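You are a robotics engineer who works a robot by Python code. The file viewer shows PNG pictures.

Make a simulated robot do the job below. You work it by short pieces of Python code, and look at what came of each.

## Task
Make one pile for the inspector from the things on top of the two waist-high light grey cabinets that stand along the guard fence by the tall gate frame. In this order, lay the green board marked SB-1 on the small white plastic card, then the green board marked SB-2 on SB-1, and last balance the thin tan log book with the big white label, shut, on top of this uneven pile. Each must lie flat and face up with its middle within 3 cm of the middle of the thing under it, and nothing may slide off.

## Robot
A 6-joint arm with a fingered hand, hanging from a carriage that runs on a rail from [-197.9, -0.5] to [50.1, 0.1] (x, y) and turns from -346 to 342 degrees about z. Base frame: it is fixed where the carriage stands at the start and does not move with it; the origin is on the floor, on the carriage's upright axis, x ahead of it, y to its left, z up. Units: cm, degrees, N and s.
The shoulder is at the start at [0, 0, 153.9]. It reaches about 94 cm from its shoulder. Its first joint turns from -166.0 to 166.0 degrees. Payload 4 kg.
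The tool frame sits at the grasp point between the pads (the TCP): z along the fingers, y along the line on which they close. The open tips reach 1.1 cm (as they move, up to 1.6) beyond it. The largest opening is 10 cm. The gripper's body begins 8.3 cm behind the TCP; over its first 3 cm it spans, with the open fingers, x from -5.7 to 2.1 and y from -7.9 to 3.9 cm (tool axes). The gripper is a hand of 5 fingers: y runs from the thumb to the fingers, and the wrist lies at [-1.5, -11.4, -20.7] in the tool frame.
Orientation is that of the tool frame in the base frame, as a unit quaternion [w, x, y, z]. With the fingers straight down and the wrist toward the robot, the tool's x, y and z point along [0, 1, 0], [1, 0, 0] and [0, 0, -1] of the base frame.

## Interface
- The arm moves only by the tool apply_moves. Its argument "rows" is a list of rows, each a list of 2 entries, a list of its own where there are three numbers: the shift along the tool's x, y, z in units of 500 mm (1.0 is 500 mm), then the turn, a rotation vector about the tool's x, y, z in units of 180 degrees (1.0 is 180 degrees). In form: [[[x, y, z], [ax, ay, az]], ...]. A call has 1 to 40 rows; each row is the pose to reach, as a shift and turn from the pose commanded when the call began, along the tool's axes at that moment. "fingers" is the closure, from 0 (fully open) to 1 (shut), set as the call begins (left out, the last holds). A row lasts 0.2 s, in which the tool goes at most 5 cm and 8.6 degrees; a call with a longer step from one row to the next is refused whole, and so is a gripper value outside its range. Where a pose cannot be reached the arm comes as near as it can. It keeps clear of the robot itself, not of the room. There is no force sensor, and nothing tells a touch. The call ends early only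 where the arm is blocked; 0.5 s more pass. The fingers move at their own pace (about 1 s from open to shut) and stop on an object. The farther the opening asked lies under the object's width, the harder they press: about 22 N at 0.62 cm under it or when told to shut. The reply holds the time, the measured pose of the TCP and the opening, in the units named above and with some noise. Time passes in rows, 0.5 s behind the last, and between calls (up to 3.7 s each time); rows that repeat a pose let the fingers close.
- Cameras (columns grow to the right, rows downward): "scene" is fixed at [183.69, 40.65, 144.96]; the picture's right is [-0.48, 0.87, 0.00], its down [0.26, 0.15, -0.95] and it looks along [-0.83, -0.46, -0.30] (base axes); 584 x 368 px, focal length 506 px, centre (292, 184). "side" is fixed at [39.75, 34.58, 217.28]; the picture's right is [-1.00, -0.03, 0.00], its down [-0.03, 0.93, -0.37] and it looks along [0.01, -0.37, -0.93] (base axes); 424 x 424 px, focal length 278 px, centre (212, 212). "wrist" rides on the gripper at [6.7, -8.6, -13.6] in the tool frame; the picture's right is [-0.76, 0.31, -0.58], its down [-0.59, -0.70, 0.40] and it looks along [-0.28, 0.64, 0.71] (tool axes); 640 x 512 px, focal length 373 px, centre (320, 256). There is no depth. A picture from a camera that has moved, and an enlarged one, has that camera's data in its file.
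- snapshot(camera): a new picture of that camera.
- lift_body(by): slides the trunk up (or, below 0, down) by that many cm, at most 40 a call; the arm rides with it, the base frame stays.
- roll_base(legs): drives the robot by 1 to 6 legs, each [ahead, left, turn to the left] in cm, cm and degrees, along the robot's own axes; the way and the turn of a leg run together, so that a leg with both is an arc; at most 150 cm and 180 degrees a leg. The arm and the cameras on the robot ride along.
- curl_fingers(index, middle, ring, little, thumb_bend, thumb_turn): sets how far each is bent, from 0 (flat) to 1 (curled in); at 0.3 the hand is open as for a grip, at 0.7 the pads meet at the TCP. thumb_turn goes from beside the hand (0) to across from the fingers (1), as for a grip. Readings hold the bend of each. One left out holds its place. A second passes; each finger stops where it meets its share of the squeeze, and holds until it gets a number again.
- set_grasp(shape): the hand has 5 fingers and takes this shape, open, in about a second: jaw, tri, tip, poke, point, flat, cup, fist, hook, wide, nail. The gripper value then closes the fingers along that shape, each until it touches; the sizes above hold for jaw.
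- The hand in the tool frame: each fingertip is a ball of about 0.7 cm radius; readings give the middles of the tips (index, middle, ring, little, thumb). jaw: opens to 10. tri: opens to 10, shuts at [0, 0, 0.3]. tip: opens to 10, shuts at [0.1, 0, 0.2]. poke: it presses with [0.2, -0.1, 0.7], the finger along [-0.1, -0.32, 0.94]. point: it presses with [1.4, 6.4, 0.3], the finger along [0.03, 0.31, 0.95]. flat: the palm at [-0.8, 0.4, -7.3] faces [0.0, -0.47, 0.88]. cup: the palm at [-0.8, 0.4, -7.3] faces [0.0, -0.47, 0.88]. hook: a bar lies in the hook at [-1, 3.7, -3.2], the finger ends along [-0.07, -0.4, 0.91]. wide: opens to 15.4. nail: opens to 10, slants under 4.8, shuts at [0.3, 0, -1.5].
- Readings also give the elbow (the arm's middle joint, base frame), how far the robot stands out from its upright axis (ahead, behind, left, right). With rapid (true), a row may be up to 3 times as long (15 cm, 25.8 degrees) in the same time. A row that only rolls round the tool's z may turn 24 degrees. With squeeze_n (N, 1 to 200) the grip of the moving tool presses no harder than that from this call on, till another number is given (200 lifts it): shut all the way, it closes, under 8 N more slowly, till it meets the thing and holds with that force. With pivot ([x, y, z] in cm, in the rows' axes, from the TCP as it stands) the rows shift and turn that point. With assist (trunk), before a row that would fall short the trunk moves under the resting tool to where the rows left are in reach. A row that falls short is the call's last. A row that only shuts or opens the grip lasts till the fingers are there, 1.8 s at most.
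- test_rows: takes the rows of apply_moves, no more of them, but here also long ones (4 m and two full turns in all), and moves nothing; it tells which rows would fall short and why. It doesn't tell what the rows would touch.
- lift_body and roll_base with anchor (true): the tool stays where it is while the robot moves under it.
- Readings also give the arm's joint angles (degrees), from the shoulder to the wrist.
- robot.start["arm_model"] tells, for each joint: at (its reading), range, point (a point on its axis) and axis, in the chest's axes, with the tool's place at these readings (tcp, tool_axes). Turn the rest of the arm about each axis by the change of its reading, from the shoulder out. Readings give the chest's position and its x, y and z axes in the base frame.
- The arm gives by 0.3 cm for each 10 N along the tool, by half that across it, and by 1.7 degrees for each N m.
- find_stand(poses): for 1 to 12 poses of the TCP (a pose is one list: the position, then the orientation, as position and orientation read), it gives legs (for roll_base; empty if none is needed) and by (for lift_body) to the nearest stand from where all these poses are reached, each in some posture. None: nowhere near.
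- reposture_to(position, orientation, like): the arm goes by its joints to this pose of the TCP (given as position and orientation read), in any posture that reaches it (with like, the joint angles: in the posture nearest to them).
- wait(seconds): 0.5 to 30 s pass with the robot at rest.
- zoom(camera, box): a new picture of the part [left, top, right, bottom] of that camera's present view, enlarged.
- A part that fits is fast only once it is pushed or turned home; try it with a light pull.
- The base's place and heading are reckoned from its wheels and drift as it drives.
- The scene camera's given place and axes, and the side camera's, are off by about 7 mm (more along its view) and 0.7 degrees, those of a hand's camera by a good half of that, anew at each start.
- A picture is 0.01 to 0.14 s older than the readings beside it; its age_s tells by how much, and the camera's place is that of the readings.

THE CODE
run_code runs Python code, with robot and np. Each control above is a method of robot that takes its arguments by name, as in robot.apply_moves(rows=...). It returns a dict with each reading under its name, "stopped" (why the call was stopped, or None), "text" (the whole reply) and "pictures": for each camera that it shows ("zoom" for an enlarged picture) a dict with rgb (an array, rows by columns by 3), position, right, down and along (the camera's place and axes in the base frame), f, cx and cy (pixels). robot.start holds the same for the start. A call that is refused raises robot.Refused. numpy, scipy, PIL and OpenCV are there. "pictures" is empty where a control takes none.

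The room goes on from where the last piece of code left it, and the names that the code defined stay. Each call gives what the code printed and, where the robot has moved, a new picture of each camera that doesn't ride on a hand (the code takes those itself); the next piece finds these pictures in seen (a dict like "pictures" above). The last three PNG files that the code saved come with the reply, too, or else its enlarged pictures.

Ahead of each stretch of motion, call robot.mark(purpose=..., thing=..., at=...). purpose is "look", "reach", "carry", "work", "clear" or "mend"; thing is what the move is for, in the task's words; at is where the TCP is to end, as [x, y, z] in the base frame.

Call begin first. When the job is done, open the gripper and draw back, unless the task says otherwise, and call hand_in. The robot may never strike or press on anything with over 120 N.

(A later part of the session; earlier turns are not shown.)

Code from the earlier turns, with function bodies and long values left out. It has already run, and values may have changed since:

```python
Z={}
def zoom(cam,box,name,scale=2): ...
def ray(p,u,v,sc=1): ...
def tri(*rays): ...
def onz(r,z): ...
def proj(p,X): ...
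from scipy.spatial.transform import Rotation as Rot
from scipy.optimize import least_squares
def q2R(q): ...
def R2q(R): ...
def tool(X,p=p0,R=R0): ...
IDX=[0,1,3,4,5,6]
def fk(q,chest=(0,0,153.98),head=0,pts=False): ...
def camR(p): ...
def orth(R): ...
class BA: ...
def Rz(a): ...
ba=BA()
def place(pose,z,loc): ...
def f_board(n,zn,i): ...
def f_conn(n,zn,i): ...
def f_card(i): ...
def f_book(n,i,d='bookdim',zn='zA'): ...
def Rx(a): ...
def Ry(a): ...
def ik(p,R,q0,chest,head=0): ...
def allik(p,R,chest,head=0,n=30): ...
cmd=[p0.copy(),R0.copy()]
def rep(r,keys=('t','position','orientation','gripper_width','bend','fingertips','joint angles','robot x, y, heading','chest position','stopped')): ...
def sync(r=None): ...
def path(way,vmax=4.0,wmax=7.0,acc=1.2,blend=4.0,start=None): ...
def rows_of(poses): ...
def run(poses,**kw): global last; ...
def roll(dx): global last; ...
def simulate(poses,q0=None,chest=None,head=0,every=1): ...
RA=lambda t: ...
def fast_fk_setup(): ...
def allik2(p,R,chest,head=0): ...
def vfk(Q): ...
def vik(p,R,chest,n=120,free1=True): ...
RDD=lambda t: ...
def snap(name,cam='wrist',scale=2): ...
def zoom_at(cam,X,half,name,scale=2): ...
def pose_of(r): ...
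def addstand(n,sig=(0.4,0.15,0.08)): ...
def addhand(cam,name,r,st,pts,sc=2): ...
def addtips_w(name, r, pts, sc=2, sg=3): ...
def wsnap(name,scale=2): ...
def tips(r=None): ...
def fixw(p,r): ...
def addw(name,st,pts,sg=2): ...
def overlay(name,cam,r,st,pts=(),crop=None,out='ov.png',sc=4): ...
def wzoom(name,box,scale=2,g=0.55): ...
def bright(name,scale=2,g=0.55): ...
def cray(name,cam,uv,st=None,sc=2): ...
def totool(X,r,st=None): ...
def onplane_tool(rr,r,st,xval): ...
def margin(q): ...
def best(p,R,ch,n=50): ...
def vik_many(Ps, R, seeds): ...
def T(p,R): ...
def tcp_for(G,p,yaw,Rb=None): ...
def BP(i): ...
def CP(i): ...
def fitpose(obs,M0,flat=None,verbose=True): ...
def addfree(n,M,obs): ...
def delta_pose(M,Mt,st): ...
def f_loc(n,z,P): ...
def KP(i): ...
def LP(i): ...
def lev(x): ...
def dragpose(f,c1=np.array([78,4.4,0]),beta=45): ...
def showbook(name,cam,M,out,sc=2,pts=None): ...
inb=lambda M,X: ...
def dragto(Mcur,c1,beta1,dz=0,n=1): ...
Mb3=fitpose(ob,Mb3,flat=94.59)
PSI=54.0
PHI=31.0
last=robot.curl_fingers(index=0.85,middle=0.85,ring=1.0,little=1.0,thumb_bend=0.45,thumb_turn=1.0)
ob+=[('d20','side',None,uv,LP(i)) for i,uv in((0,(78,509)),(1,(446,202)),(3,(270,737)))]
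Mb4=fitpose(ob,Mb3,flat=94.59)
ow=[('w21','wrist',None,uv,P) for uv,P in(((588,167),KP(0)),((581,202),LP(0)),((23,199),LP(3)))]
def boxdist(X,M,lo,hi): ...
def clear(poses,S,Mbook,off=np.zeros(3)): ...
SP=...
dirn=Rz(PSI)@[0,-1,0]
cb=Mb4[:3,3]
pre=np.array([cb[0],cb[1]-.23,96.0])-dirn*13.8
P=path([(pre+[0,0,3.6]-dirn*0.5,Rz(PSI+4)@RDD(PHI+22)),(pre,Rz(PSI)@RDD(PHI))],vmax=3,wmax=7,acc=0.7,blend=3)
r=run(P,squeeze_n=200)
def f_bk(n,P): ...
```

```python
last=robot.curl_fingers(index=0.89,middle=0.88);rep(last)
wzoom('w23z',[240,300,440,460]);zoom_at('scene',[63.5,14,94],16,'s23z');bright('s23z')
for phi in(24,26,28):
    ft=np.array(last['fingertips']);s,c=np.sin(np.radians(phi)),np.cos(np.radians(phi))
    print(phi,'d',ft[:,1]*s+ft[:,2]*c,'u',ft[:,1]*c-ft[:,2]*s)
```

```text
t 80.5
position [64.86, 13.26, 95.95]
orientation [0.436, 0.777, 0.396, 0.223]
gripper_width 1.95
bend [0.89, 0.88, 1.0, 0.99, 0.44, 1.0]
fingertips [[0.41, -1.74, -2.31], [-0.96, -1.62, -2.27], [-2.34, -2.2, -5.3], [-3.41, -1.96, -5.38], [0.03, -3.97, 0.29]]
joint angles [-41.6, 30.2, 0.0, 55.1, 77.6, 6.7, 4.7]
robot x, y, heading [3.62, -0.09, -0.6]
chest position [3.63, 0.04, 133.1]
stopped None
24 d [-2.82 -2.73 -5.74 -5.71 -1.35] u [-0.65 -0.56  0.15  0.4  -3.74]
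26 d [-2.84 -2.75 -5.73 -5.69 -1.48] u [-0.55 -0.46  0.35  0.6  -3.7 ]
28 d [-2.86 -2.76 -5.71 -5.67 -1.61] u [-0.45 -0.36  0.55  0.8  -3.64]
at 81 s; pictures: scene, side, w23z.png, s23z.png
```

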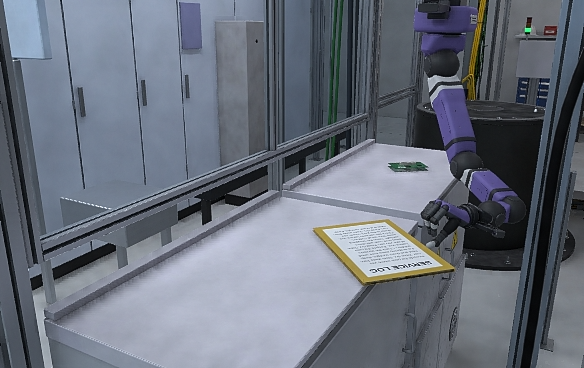

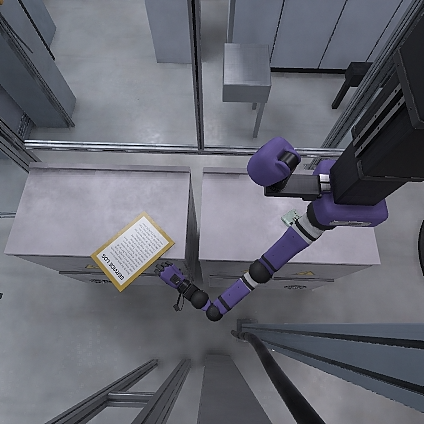

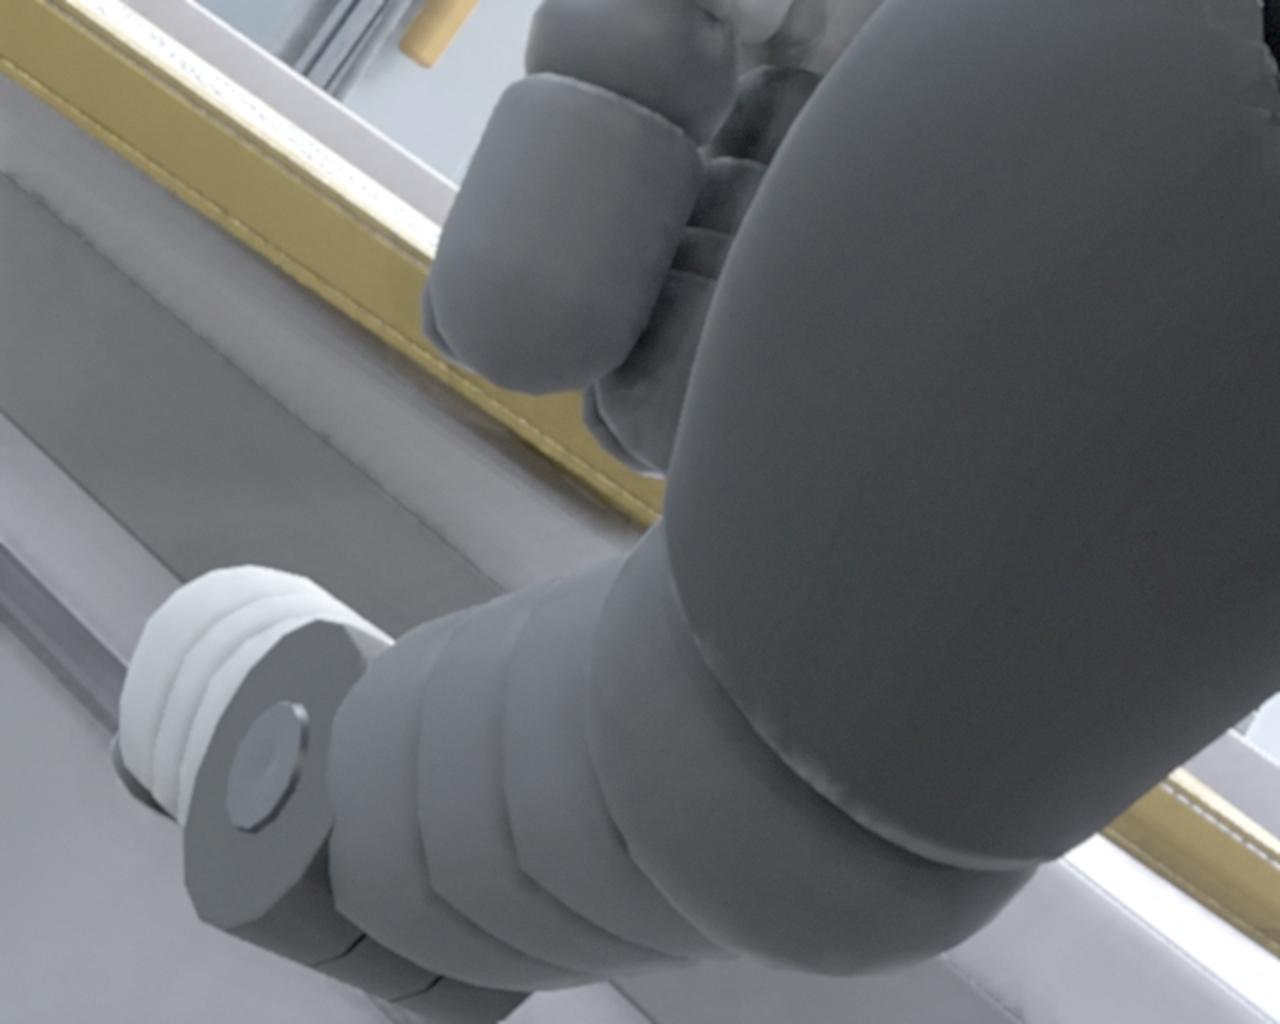

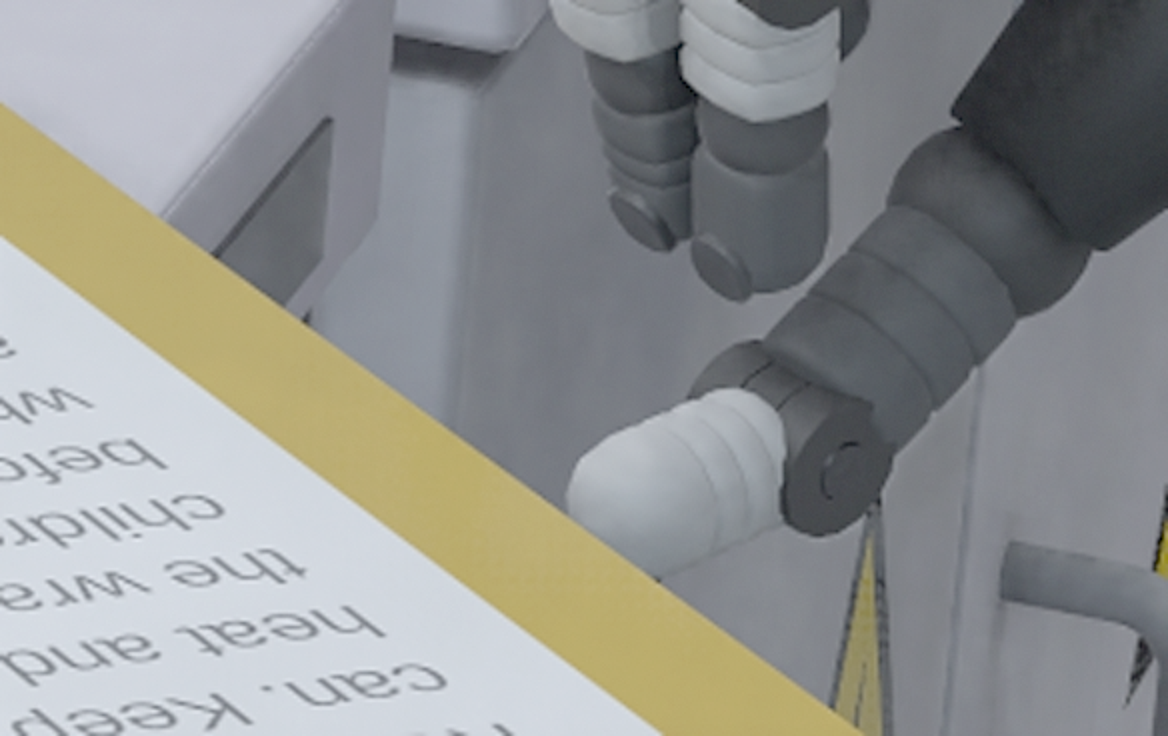

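```python
PSI=50.5;PHI=26.0;ROLL=2.5
Mb4=T([*ba.v['bk4'][:2],ba.v['zA'][0]],Rz(ba.v['bk4'][2]));off5=ba.v['st5']
dirn=Rz(PSI)@[0,-1,0];xh=Rz(PSI)@[1,0,0]
def Rhand(psi,phi,roll):
    d=Rz(psi)@[0,-1,0];R=Rz(psi)@RDD(phi)
    a=Rot.from_rotvec(np.radians(roll)*d).as_matrix()@R
    if a[2,0]*roll<0: a=Rot.from_rotvec(-np.radians(roll)*d).as_matrix()@R
    return a
Rg=Rhand(PSI,PHI,ROLL);print(Rg[:,0])
ft=np.array(last['fingertips']);fm=ft[:2].mean(0);th=np.array([0.03,-2.63,0.3])
def eq(p):
    F=inb(Mb4,(p+Rg@fm)[None])[0];Tt=p+Rg@th
    return [F[1]-10.35,F[2]-(0.8+0.68+0.04),(Mb4[:3,3]-Tt)@xh-0.9]
pg=least_squares(eq,[69,10,96.5]).x;print('TCP world',pg,'thumb',pg+Rg@th,inb(Mb4,np.array([pg+Rg@th,pg+Rg@ft[0],pg+Rg@ft[1],pg+Rg@ft[4]])))
pg_r=pg-off5
cmd[0]=np.array([64.86,13.25,95.95])
P=path([(pg_r-dirn*2.0+[0,0,0.45],Rg),(pg_r+[0,0,0.25]-dirn*0.3,Rg),(pg_r,Rg)],vmax=1.2,wmax=3,acc=0.4,blend=0.8)
SP=[(*ft[0],.7),(*ft[1],.7),(*ft[4],.72),(0,-4.9,-1.75,.95),(0,-4.5,-3.4,.85),(0,-4.3,-5.1,1.15),(*ft[2],.7),(*ft[3],.7),(-3.3,-.5,-4,.8),(-4.6,1,-5,.9),(6.7,-8.6,-13.6,2.2),(-1.5,-6.5,-14,3.3),(-1.5,-11.4,-20.7,3.7)]
clear(P,SP,Mb4,off5);simulate(P,head=-.5,every=3)
```

```text
[0.64 0.77 0.04]
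TCP world [69.5   9.35 96.59] thumb [68.9  10.01 94.1 ] [[-1.55  8.47 -0.45]
 [-1.4  10.45  1.5 ]
 [-2.77 10.25  1.54]
 [-1.54  9.07 -1.65]]
0 [65.13 13.   96.03] book 3.8 (2) cab 4.2 (8)
1 [65.67 12.5  96.2 ] book 3.1 (2) cab 3.9 (8)
2 [66.49 11.75 96.46] book 1.9 (2) cab 3.5 (2)
3 [67.3  10.99 96.71] book 1.0 (2) cab 2.7 (2)
4 [68.13 10.25 96.84] book 0.5 (2) cab 2.0 (2)
5 [68.88  9.63 96.76] book 0.3 (0) cab 1.3 (2)
6 [69.31  9.27 96.59] book 0.1 (0) cab 1.0 (2)
7 [69.45  9.16 96.46] book 0.0 (0) cab 0.9 (2)
0 [65.13 13.   96.03] [-41.  31.  54.  78.   8.   6.] e0.00 elbow [ 20.  15. 103.] j4 [39. 30. 97.] j5 [45. 26. 97.]
3 [67.3  10.99 96.71] [-38.  37.  39.  80.  13.  16.] e0.00 elbow [ 24.  16. 106.] j4 [42. 30. 96.] j5 [48. 25. 96.]
6 [69.31  9.27 96.59] [-35.  46.  19.  81.  16.  28.] e0.06 elbow [ 28.  17. 110.] j4 [45. 29. 96.] j5 [50. 23. 95.]
7 [69.45  9.16 96.46] [-35.  46.  19.  81.  16.  28.] e0.15 elbow [ 28.  17. 110.] j4 [45. 29. 96.] j5 [50. 23. 95.]
at 81 s; pictures: none, as the robot has not moved
```

```python
def grip_pose(psi,phi,roll,lat,eta=10.35):
    xh=Rz(psi)@[1,0,0];Rg=Rhand(psi,phi,roll)
    def eq(p):
        F=inb(Mb4,(p+Rg@fm)[None])[0];Tt=p+Rg@th
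        return [F[1]-eta,F[2]-(0.8+0.68+0.04),(Mb4[:3,3]-Tt)@xh-lat]
    return least_squares(eq,[69,10,96.5]).x,Rg
for psi in(52,53,54,55):
    pg,Rg=grip_pose(psi,PHI,ROLL,0.5)
    q,e=ik(pg-off5,Rg,[-35,40,0,35,75,12,15],last['chest position'],-.5)
    print(psi,pg,'thumb y',(pg+Rg@th)[1].round(2),q[IDX].round(0),round(e,2),inb(Mb4,np.array([pg+Rg@th,pg+Rg@ft[0],pg+Rg@ft[1]]))[:,1])
```

```text
52 [69.62  9.5  96.59] thumb y 10.15 [-35.  41.  29.  78.  16.  22.] 0.0 [ 8.49 10.46 10.24]
53 [69.52  9.41 96.59] thumb y 10.05 [-35.  38.  37.  75.  15.  18.] 0.0 [ 8.5  10.48 10.22]
54 [69.42  9.31 96.59] thumb y 9.95 [-34.  35.  42.  73.  15.  15.] 0.0 [ 8.51 10.49 10.21]
55 [69.31  9.22 96.59] thumb y 9.84 [-34.  33.  46.  71.  15.  13.] 0.0 [ 8.52 10.5  10.2 ]
at 81 s; pictures: none, as the robot has not moved
```

```python
PSI=53.0;dirn=Rz(PSI)@[0,-1,0]
pg,Rg=grip_pose(PSI,PHI,ROLL,0.55,eta=10.3);pg_r=pg-off5
P=path([(pg_r-dirn*2.0+[0,0,0.5],Rg),(pg_r+[0,0,0.3]-dirn*0.25,Rg),(pg_r+[0,0,0.03],Rg)],vmax=1.2,wmax=3,acc=0.35,blend=0.7)
r=run(P);rep(r);print(inb(Mb4,tips()+off5))
wzoom('w24z',[200,260,450,460]);zoom_at('scene',[68,11,96],20,'s24z');bright('s24z');zoom_at('side',[68,10,97],22,'d24');bright('d24')
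```

```text
rows 9 err [-0.04 -0.    0.06] [0.01 0.18 0.06] stopped None
t 82.8
position [69.44, 9.15, 96.55]
orientation [0.465, 0.764, 0.369, 0.252]
gripper_width 1.98
bend [0.89, 0.88, 1.0, 0.99, 0.44, 1.0]
fingertips [[0.41, -1.74, -2.31], [-0.96, -1.62, -2.27], [-2.37, -2.18, -5.2], [-3.41, -1.96, -5.38], [0.03, -3.97, 0.29]]
joint angles [-34.6, 37.0, 0.0, 38.9, 74.6, 14.9, 16.2]
robot x, y, heading [3.62, -0.09, -0.6]
chest position [3.58, 0.12, 132.93]
stopped None
[[-1.55 10.46  1.61]
 [-2.9  10.2   1.64]
 [-4.68 12.89  2.37]
 [-5.73 12.82  2.6 ]
 [-1.63  9.09 -1.55]]
at 83 s; pictures: scene, side, w24z.png, s24z.png, d24.png
```

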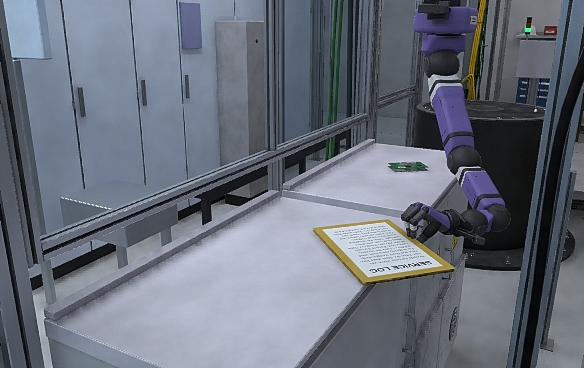

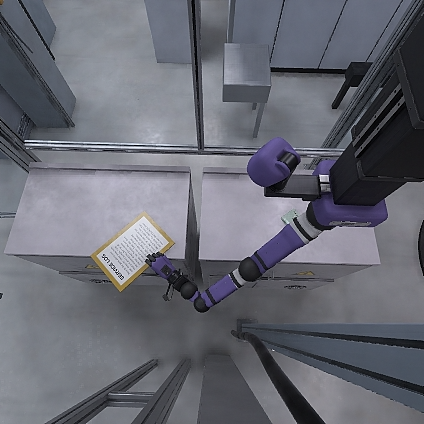

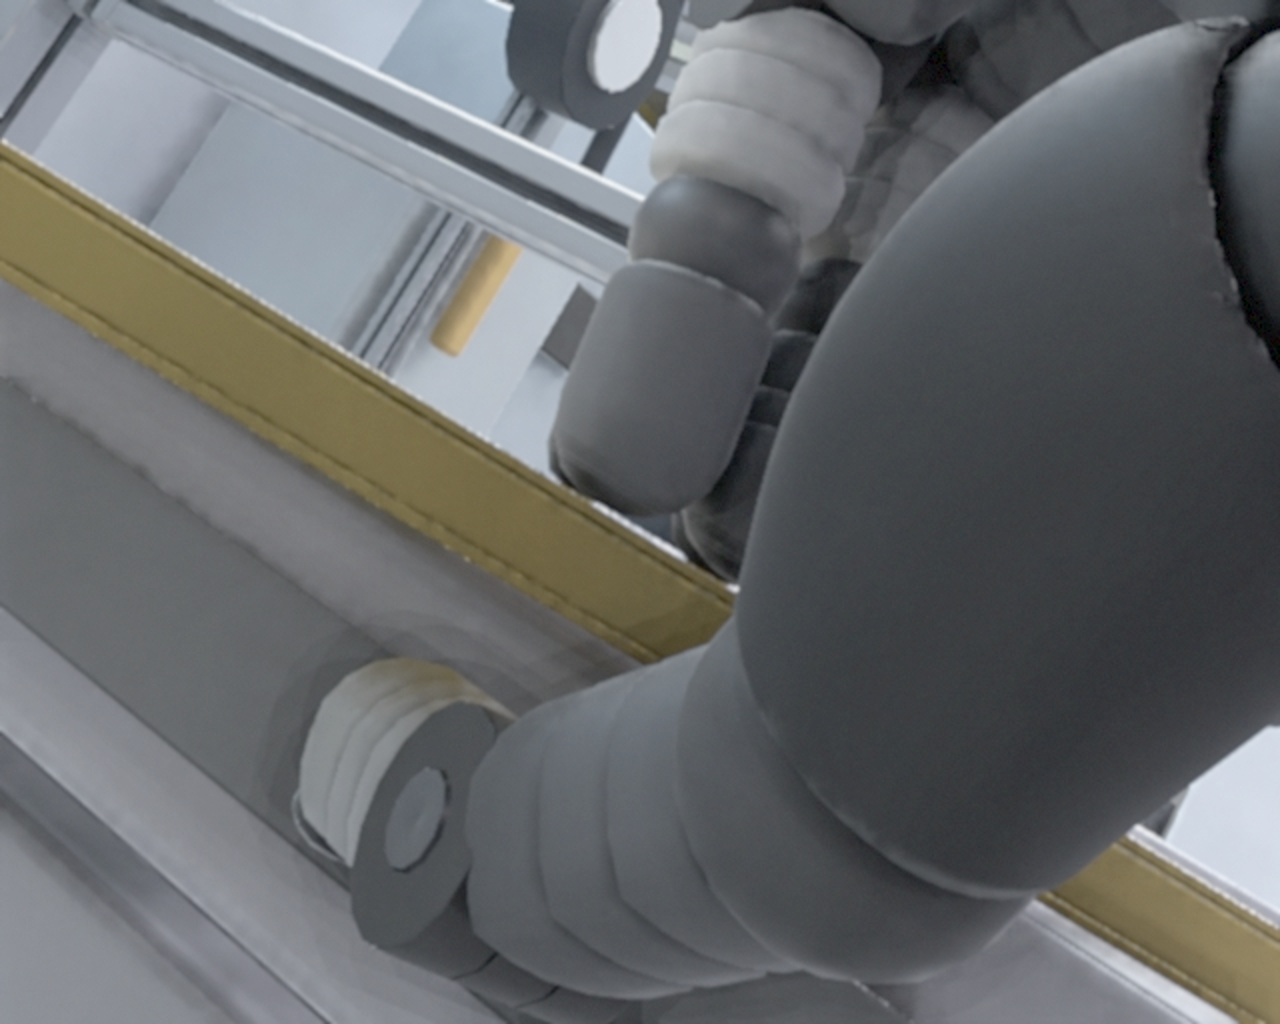

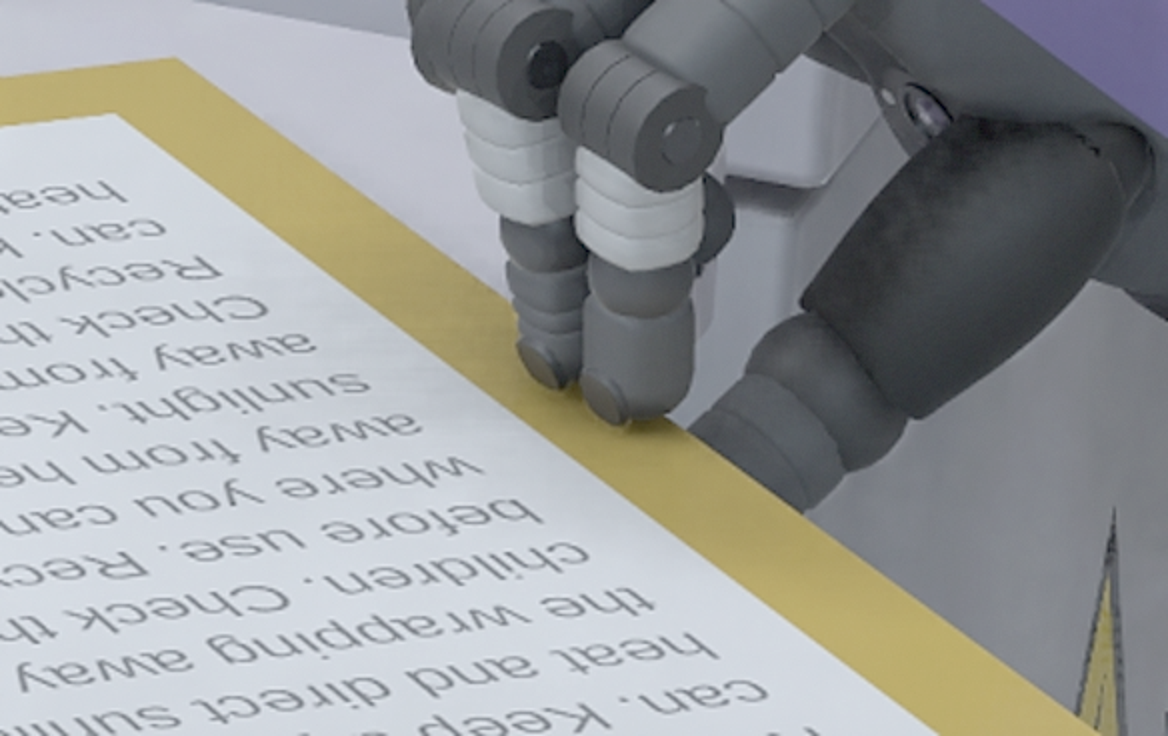

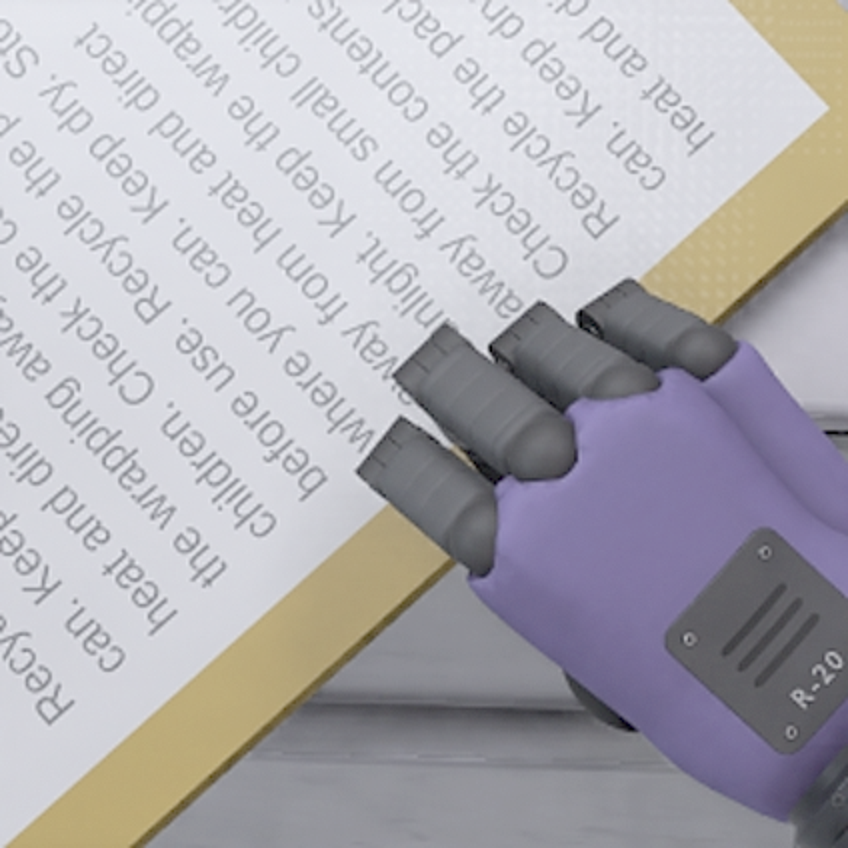

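```python
last=robot.curl_fingers(thumb_bend=0.66);rep(last);print(inb(Mb4,tips()+off5))
wzoom('w25z',[200,260,450,460]);zoom_at('scene',[68,11,96],20,'s25z');bright('s25z');zoom_at('scene',[76,5,96],50,'s25')
```

```text
t 83.9
position [69.51, 9.14, 96.41]
orientation [0.467, 0.762, 0.37, 0.253]
gripper_width 1.48
bend [0.87, 0.87, 1.0, 0.99, 0.41, 1.0]
fingertips [[0.36, -1.48, -2.09], [-0.86, -1.43, -2.2], [-2.37, -2.18, -5.2], [-3.41, -1.96, -5.38], [0.11, -2.75, 0.65]]
joint angles [-34.6, 37.1, 0.0, 38.4, 74.7, 15.3, 16.6]
robot x, y, heading [3.62, -0.09, -0.6]
chest position [3.57, 0.12, 132.93]
stopped None
[[-1.53 10.08  1.59]
 [-2.75 10.01  1.63]
 [-4.65 12.82  2.2 ]
 [-5.7  12.76  2.44]
 [-1.45  8.17 -0.76]]
at 84 s; pictures: scene, side, w25z.png, s25z.png, s25.png
```

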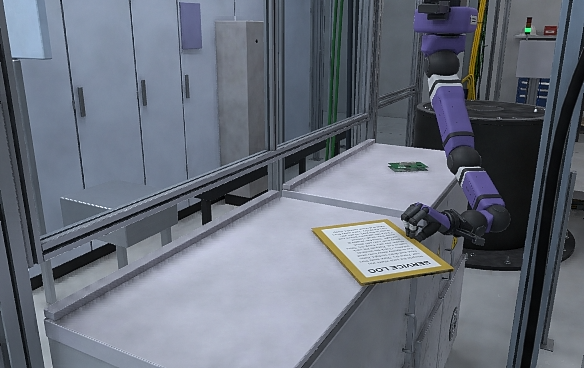

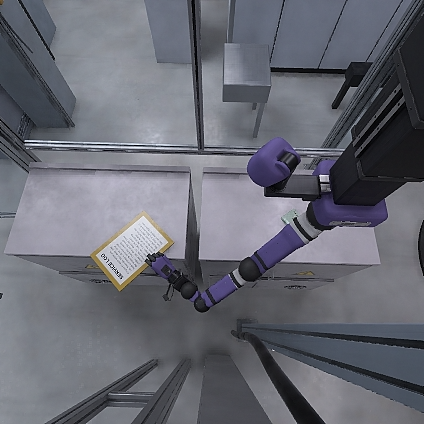

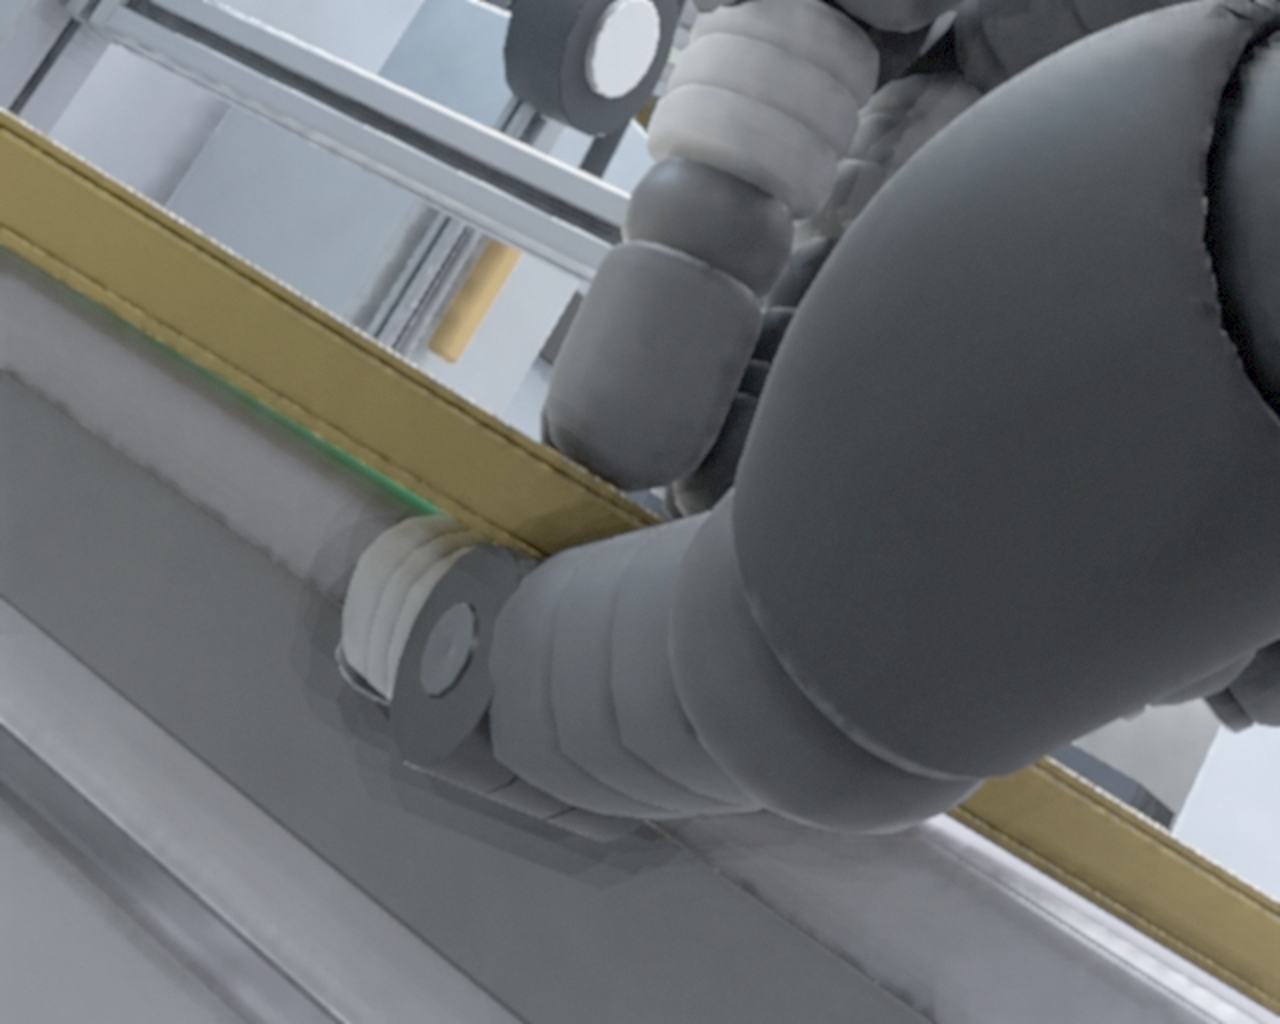

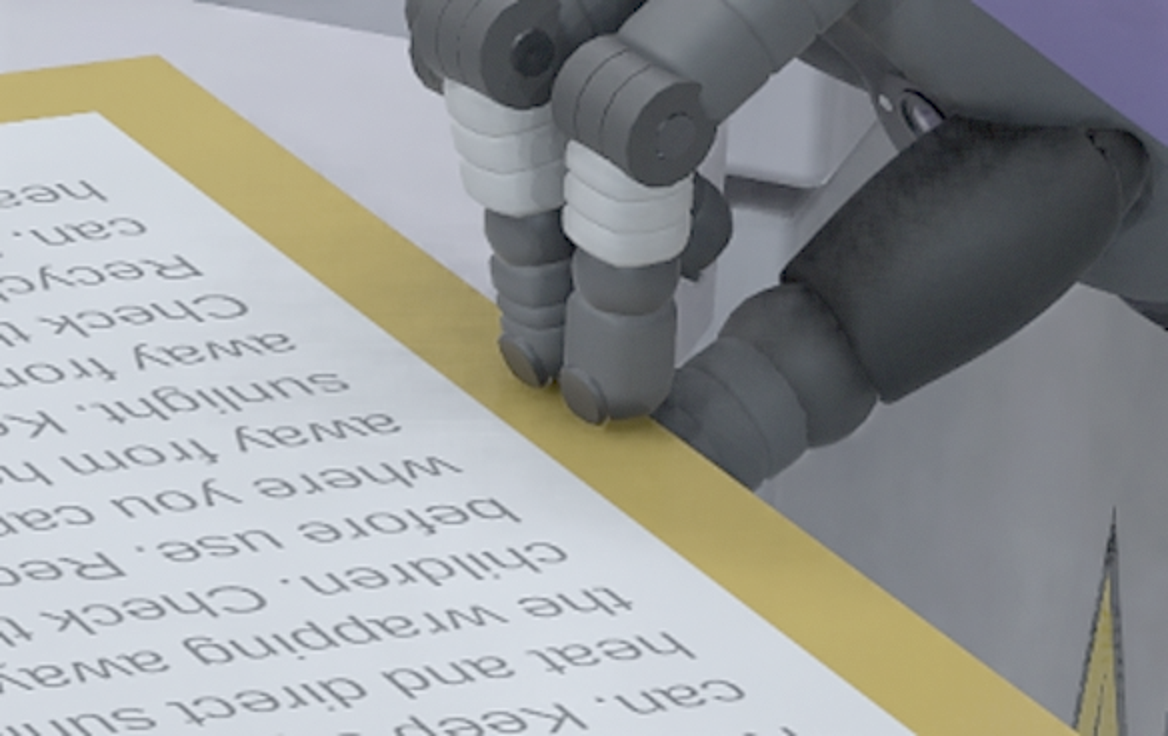

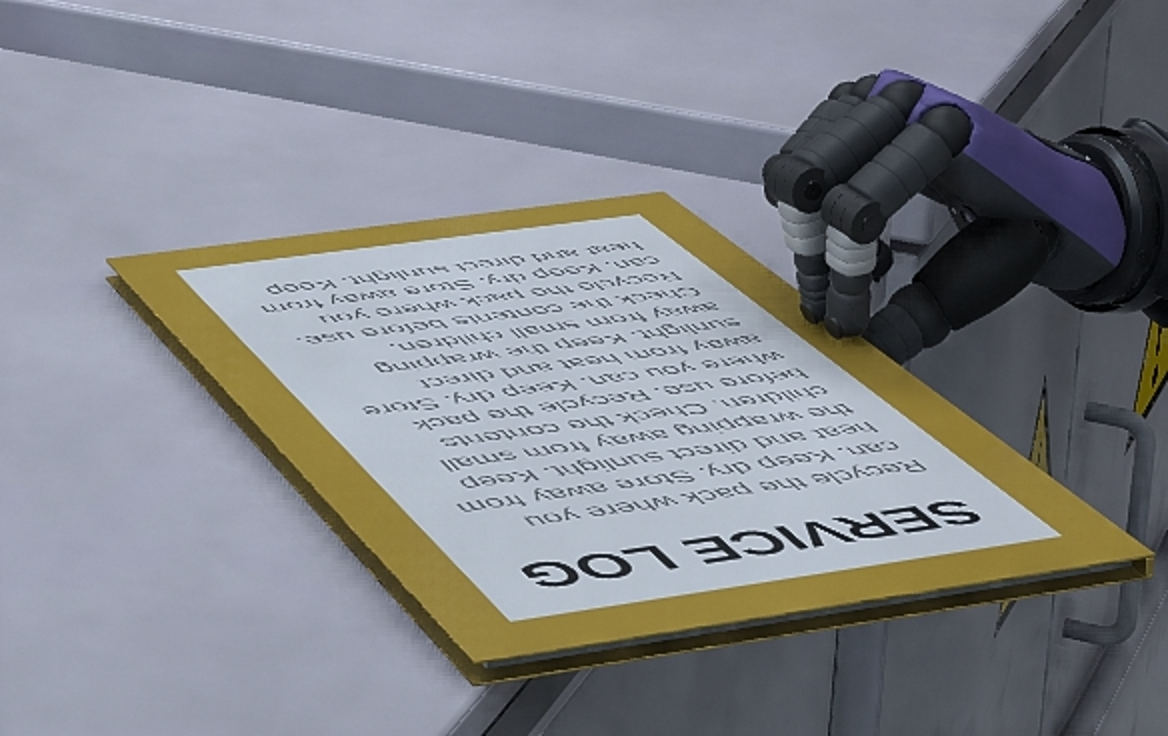

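```python
robot.mark(purpose='carry',thing='thin tan log book',at=[-4.0,-4.0,99.0])
r=run(path([(cmd[0]+[0,0,1.6],cmd[1])],vmax=0.5,acc=0.2));rep(r)
wzoom('w26z',[200,260,450,460]);zoom_at('scene',[76,5,97],50,'s26');zoom_at('side',[76,5,97],50,'d26')
```

```text
rows 6 err [ 0.15  0.13 -0.02] [-0.16  0.16  0.16] stopped None
t 85.4
position [69.63, 9.28, 98.07]
orientation [0.466, 0.763, 0.37, 0.252]
gripper_width 1.43
bend [0.87, 0.87, 1.0, 0.99, 0.41, 1.0]
fingertips [[0.42, -1.4, -2.01], [-0.97, -1.36, -2.24], [-2.37, -2.18, -5.2], [-3.41, -1.96, -5.38], [0.1, -2.57, 0.58]]
joint angles [-34.6, 34.9, 0.0, 46.5, 73.2, 13.7, 10.7]
robot x, y, heading [3.62, -0.09, -0.6]
chest position [3.57, 0.11, 132.93]
stopped None
at 85 s; pictures: scene, side, w26z.png, s26.png, d26.png
```

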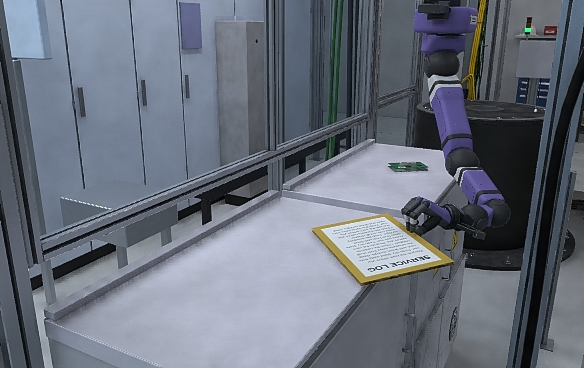

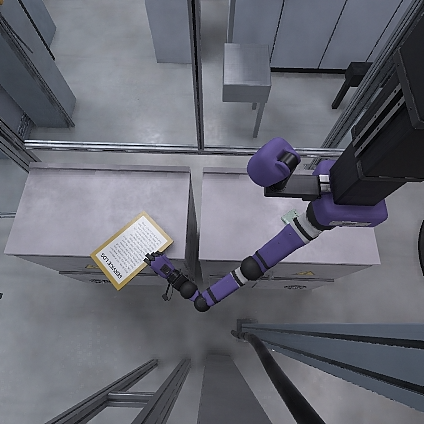

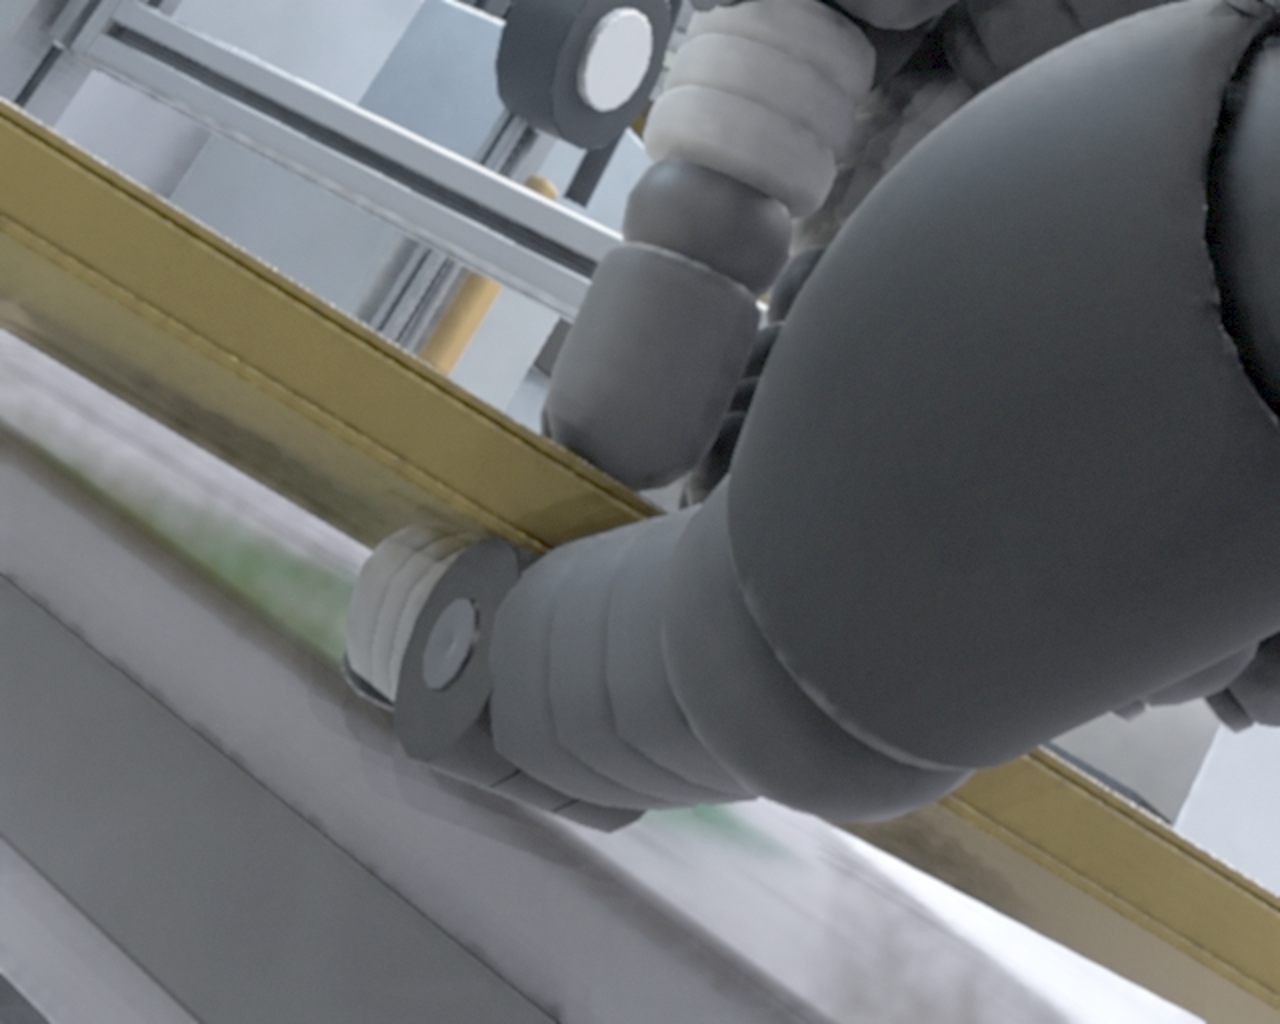

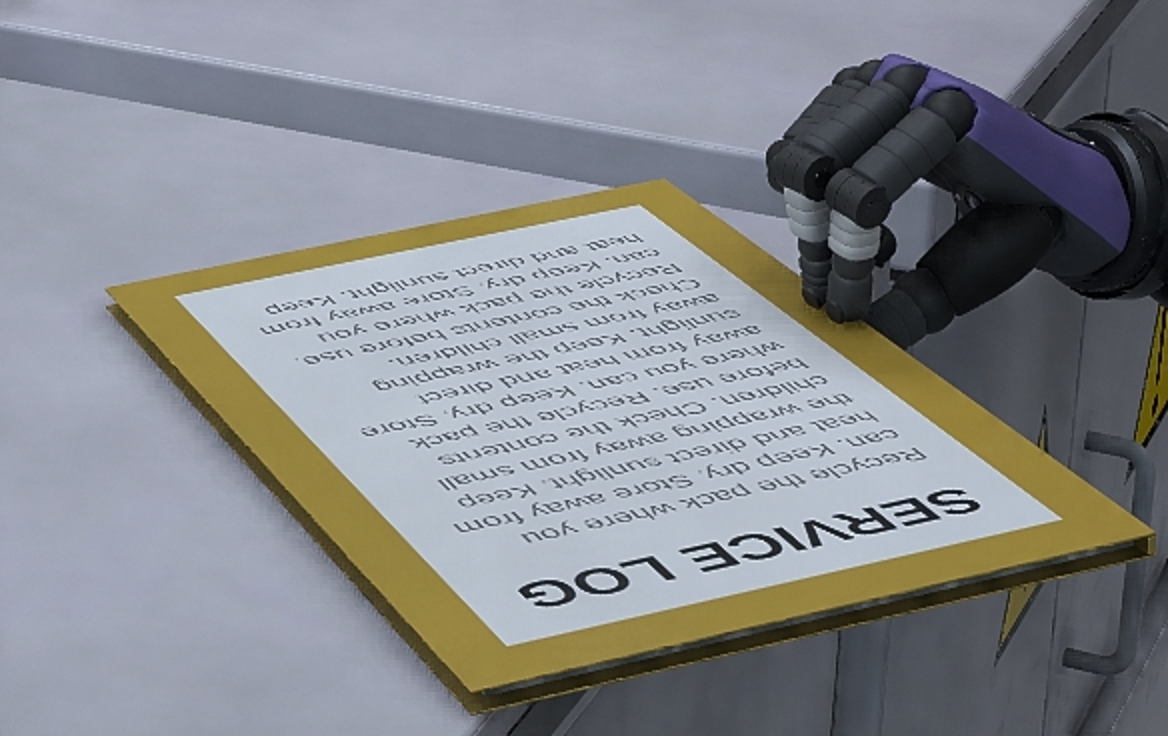

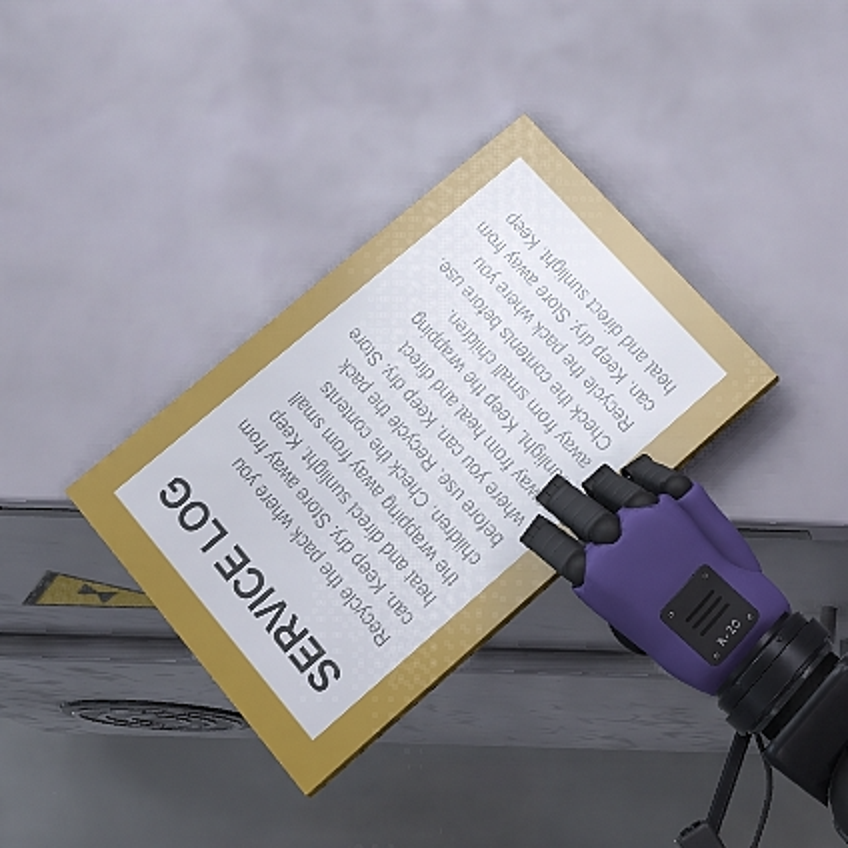

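```python
ob=[('s26','scene',None,uv,KP(i)) for i,uv in enumerate([(472,694),(105,289),(665,178),(1157,533)])]+[('d26','side',None,uv,KP(i)) for i,uv in enumerate([(67,490),(524,114),(778,377),(307,796)])]
Mb5=fitpose(ob,Mb4);print([(Mb5[:3,:3]@(KP(i)*[1,1,0])+Mb5[:3,3]).round(2) for i in range(4)]);print(inb(Mb5,tips()+off5))
last=robot.curl_fingers(thumb_bend=0.8);rep(last)
wzoom('w27z',[200,260,450,460]);zoom_at('scene',[76,5,97],50,'s27');zoom_at('scene',[68,11,97.5],20,'s27z');bright('s27z')
```

```text
pos [76.34  5.02 95.42] ypr [45.97  0.12  4.8 ] rms 0.33 max 0.7 sd [0.05 0.03 0.04 0.18 0.13 0.1 ]
[array([95.  ,  8.55, 94.46]), array([ 73.45, -13.74,  94.53]), array([57.69,  1.5 , 96.37]), array([79.24, 23.78, 96.3 ])]
[[-1.31 10.51  1.56]
 [-2.72 10.53  1.64]
 [-4.51 13.38  1.9 ]
 [-5.56 13.33  2.14]
 [-1.31  8.5  -0.48]]
t 86.7
position [69.47, 9.23, 98.07]
orientation [0.465, 0.764, 0.369, 0.252]
gripper_width 1.59
bend [0.89, 0.88, 1.0, 0.99, 0.46, 1.0]
fingertips [[0.39, -1.77, -2.44], [-1.01, -1.63, -2.3], [-2.37, -2.18, -5.2], [-3.41, -1.96, -5.38], [0.31, -3.37, 0.31]]
joint angles [-34.6, 35.1, 0.0, 46.2, 73.2, 13.5, 10.9]
robot x, y, heading [3.62, -0.09, -0.6]
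chest position [3.57, 0.11, 132.93]
stopped None
at 87 s; pictures: scene, side, w27z.png, s27.png, s27z.png
```

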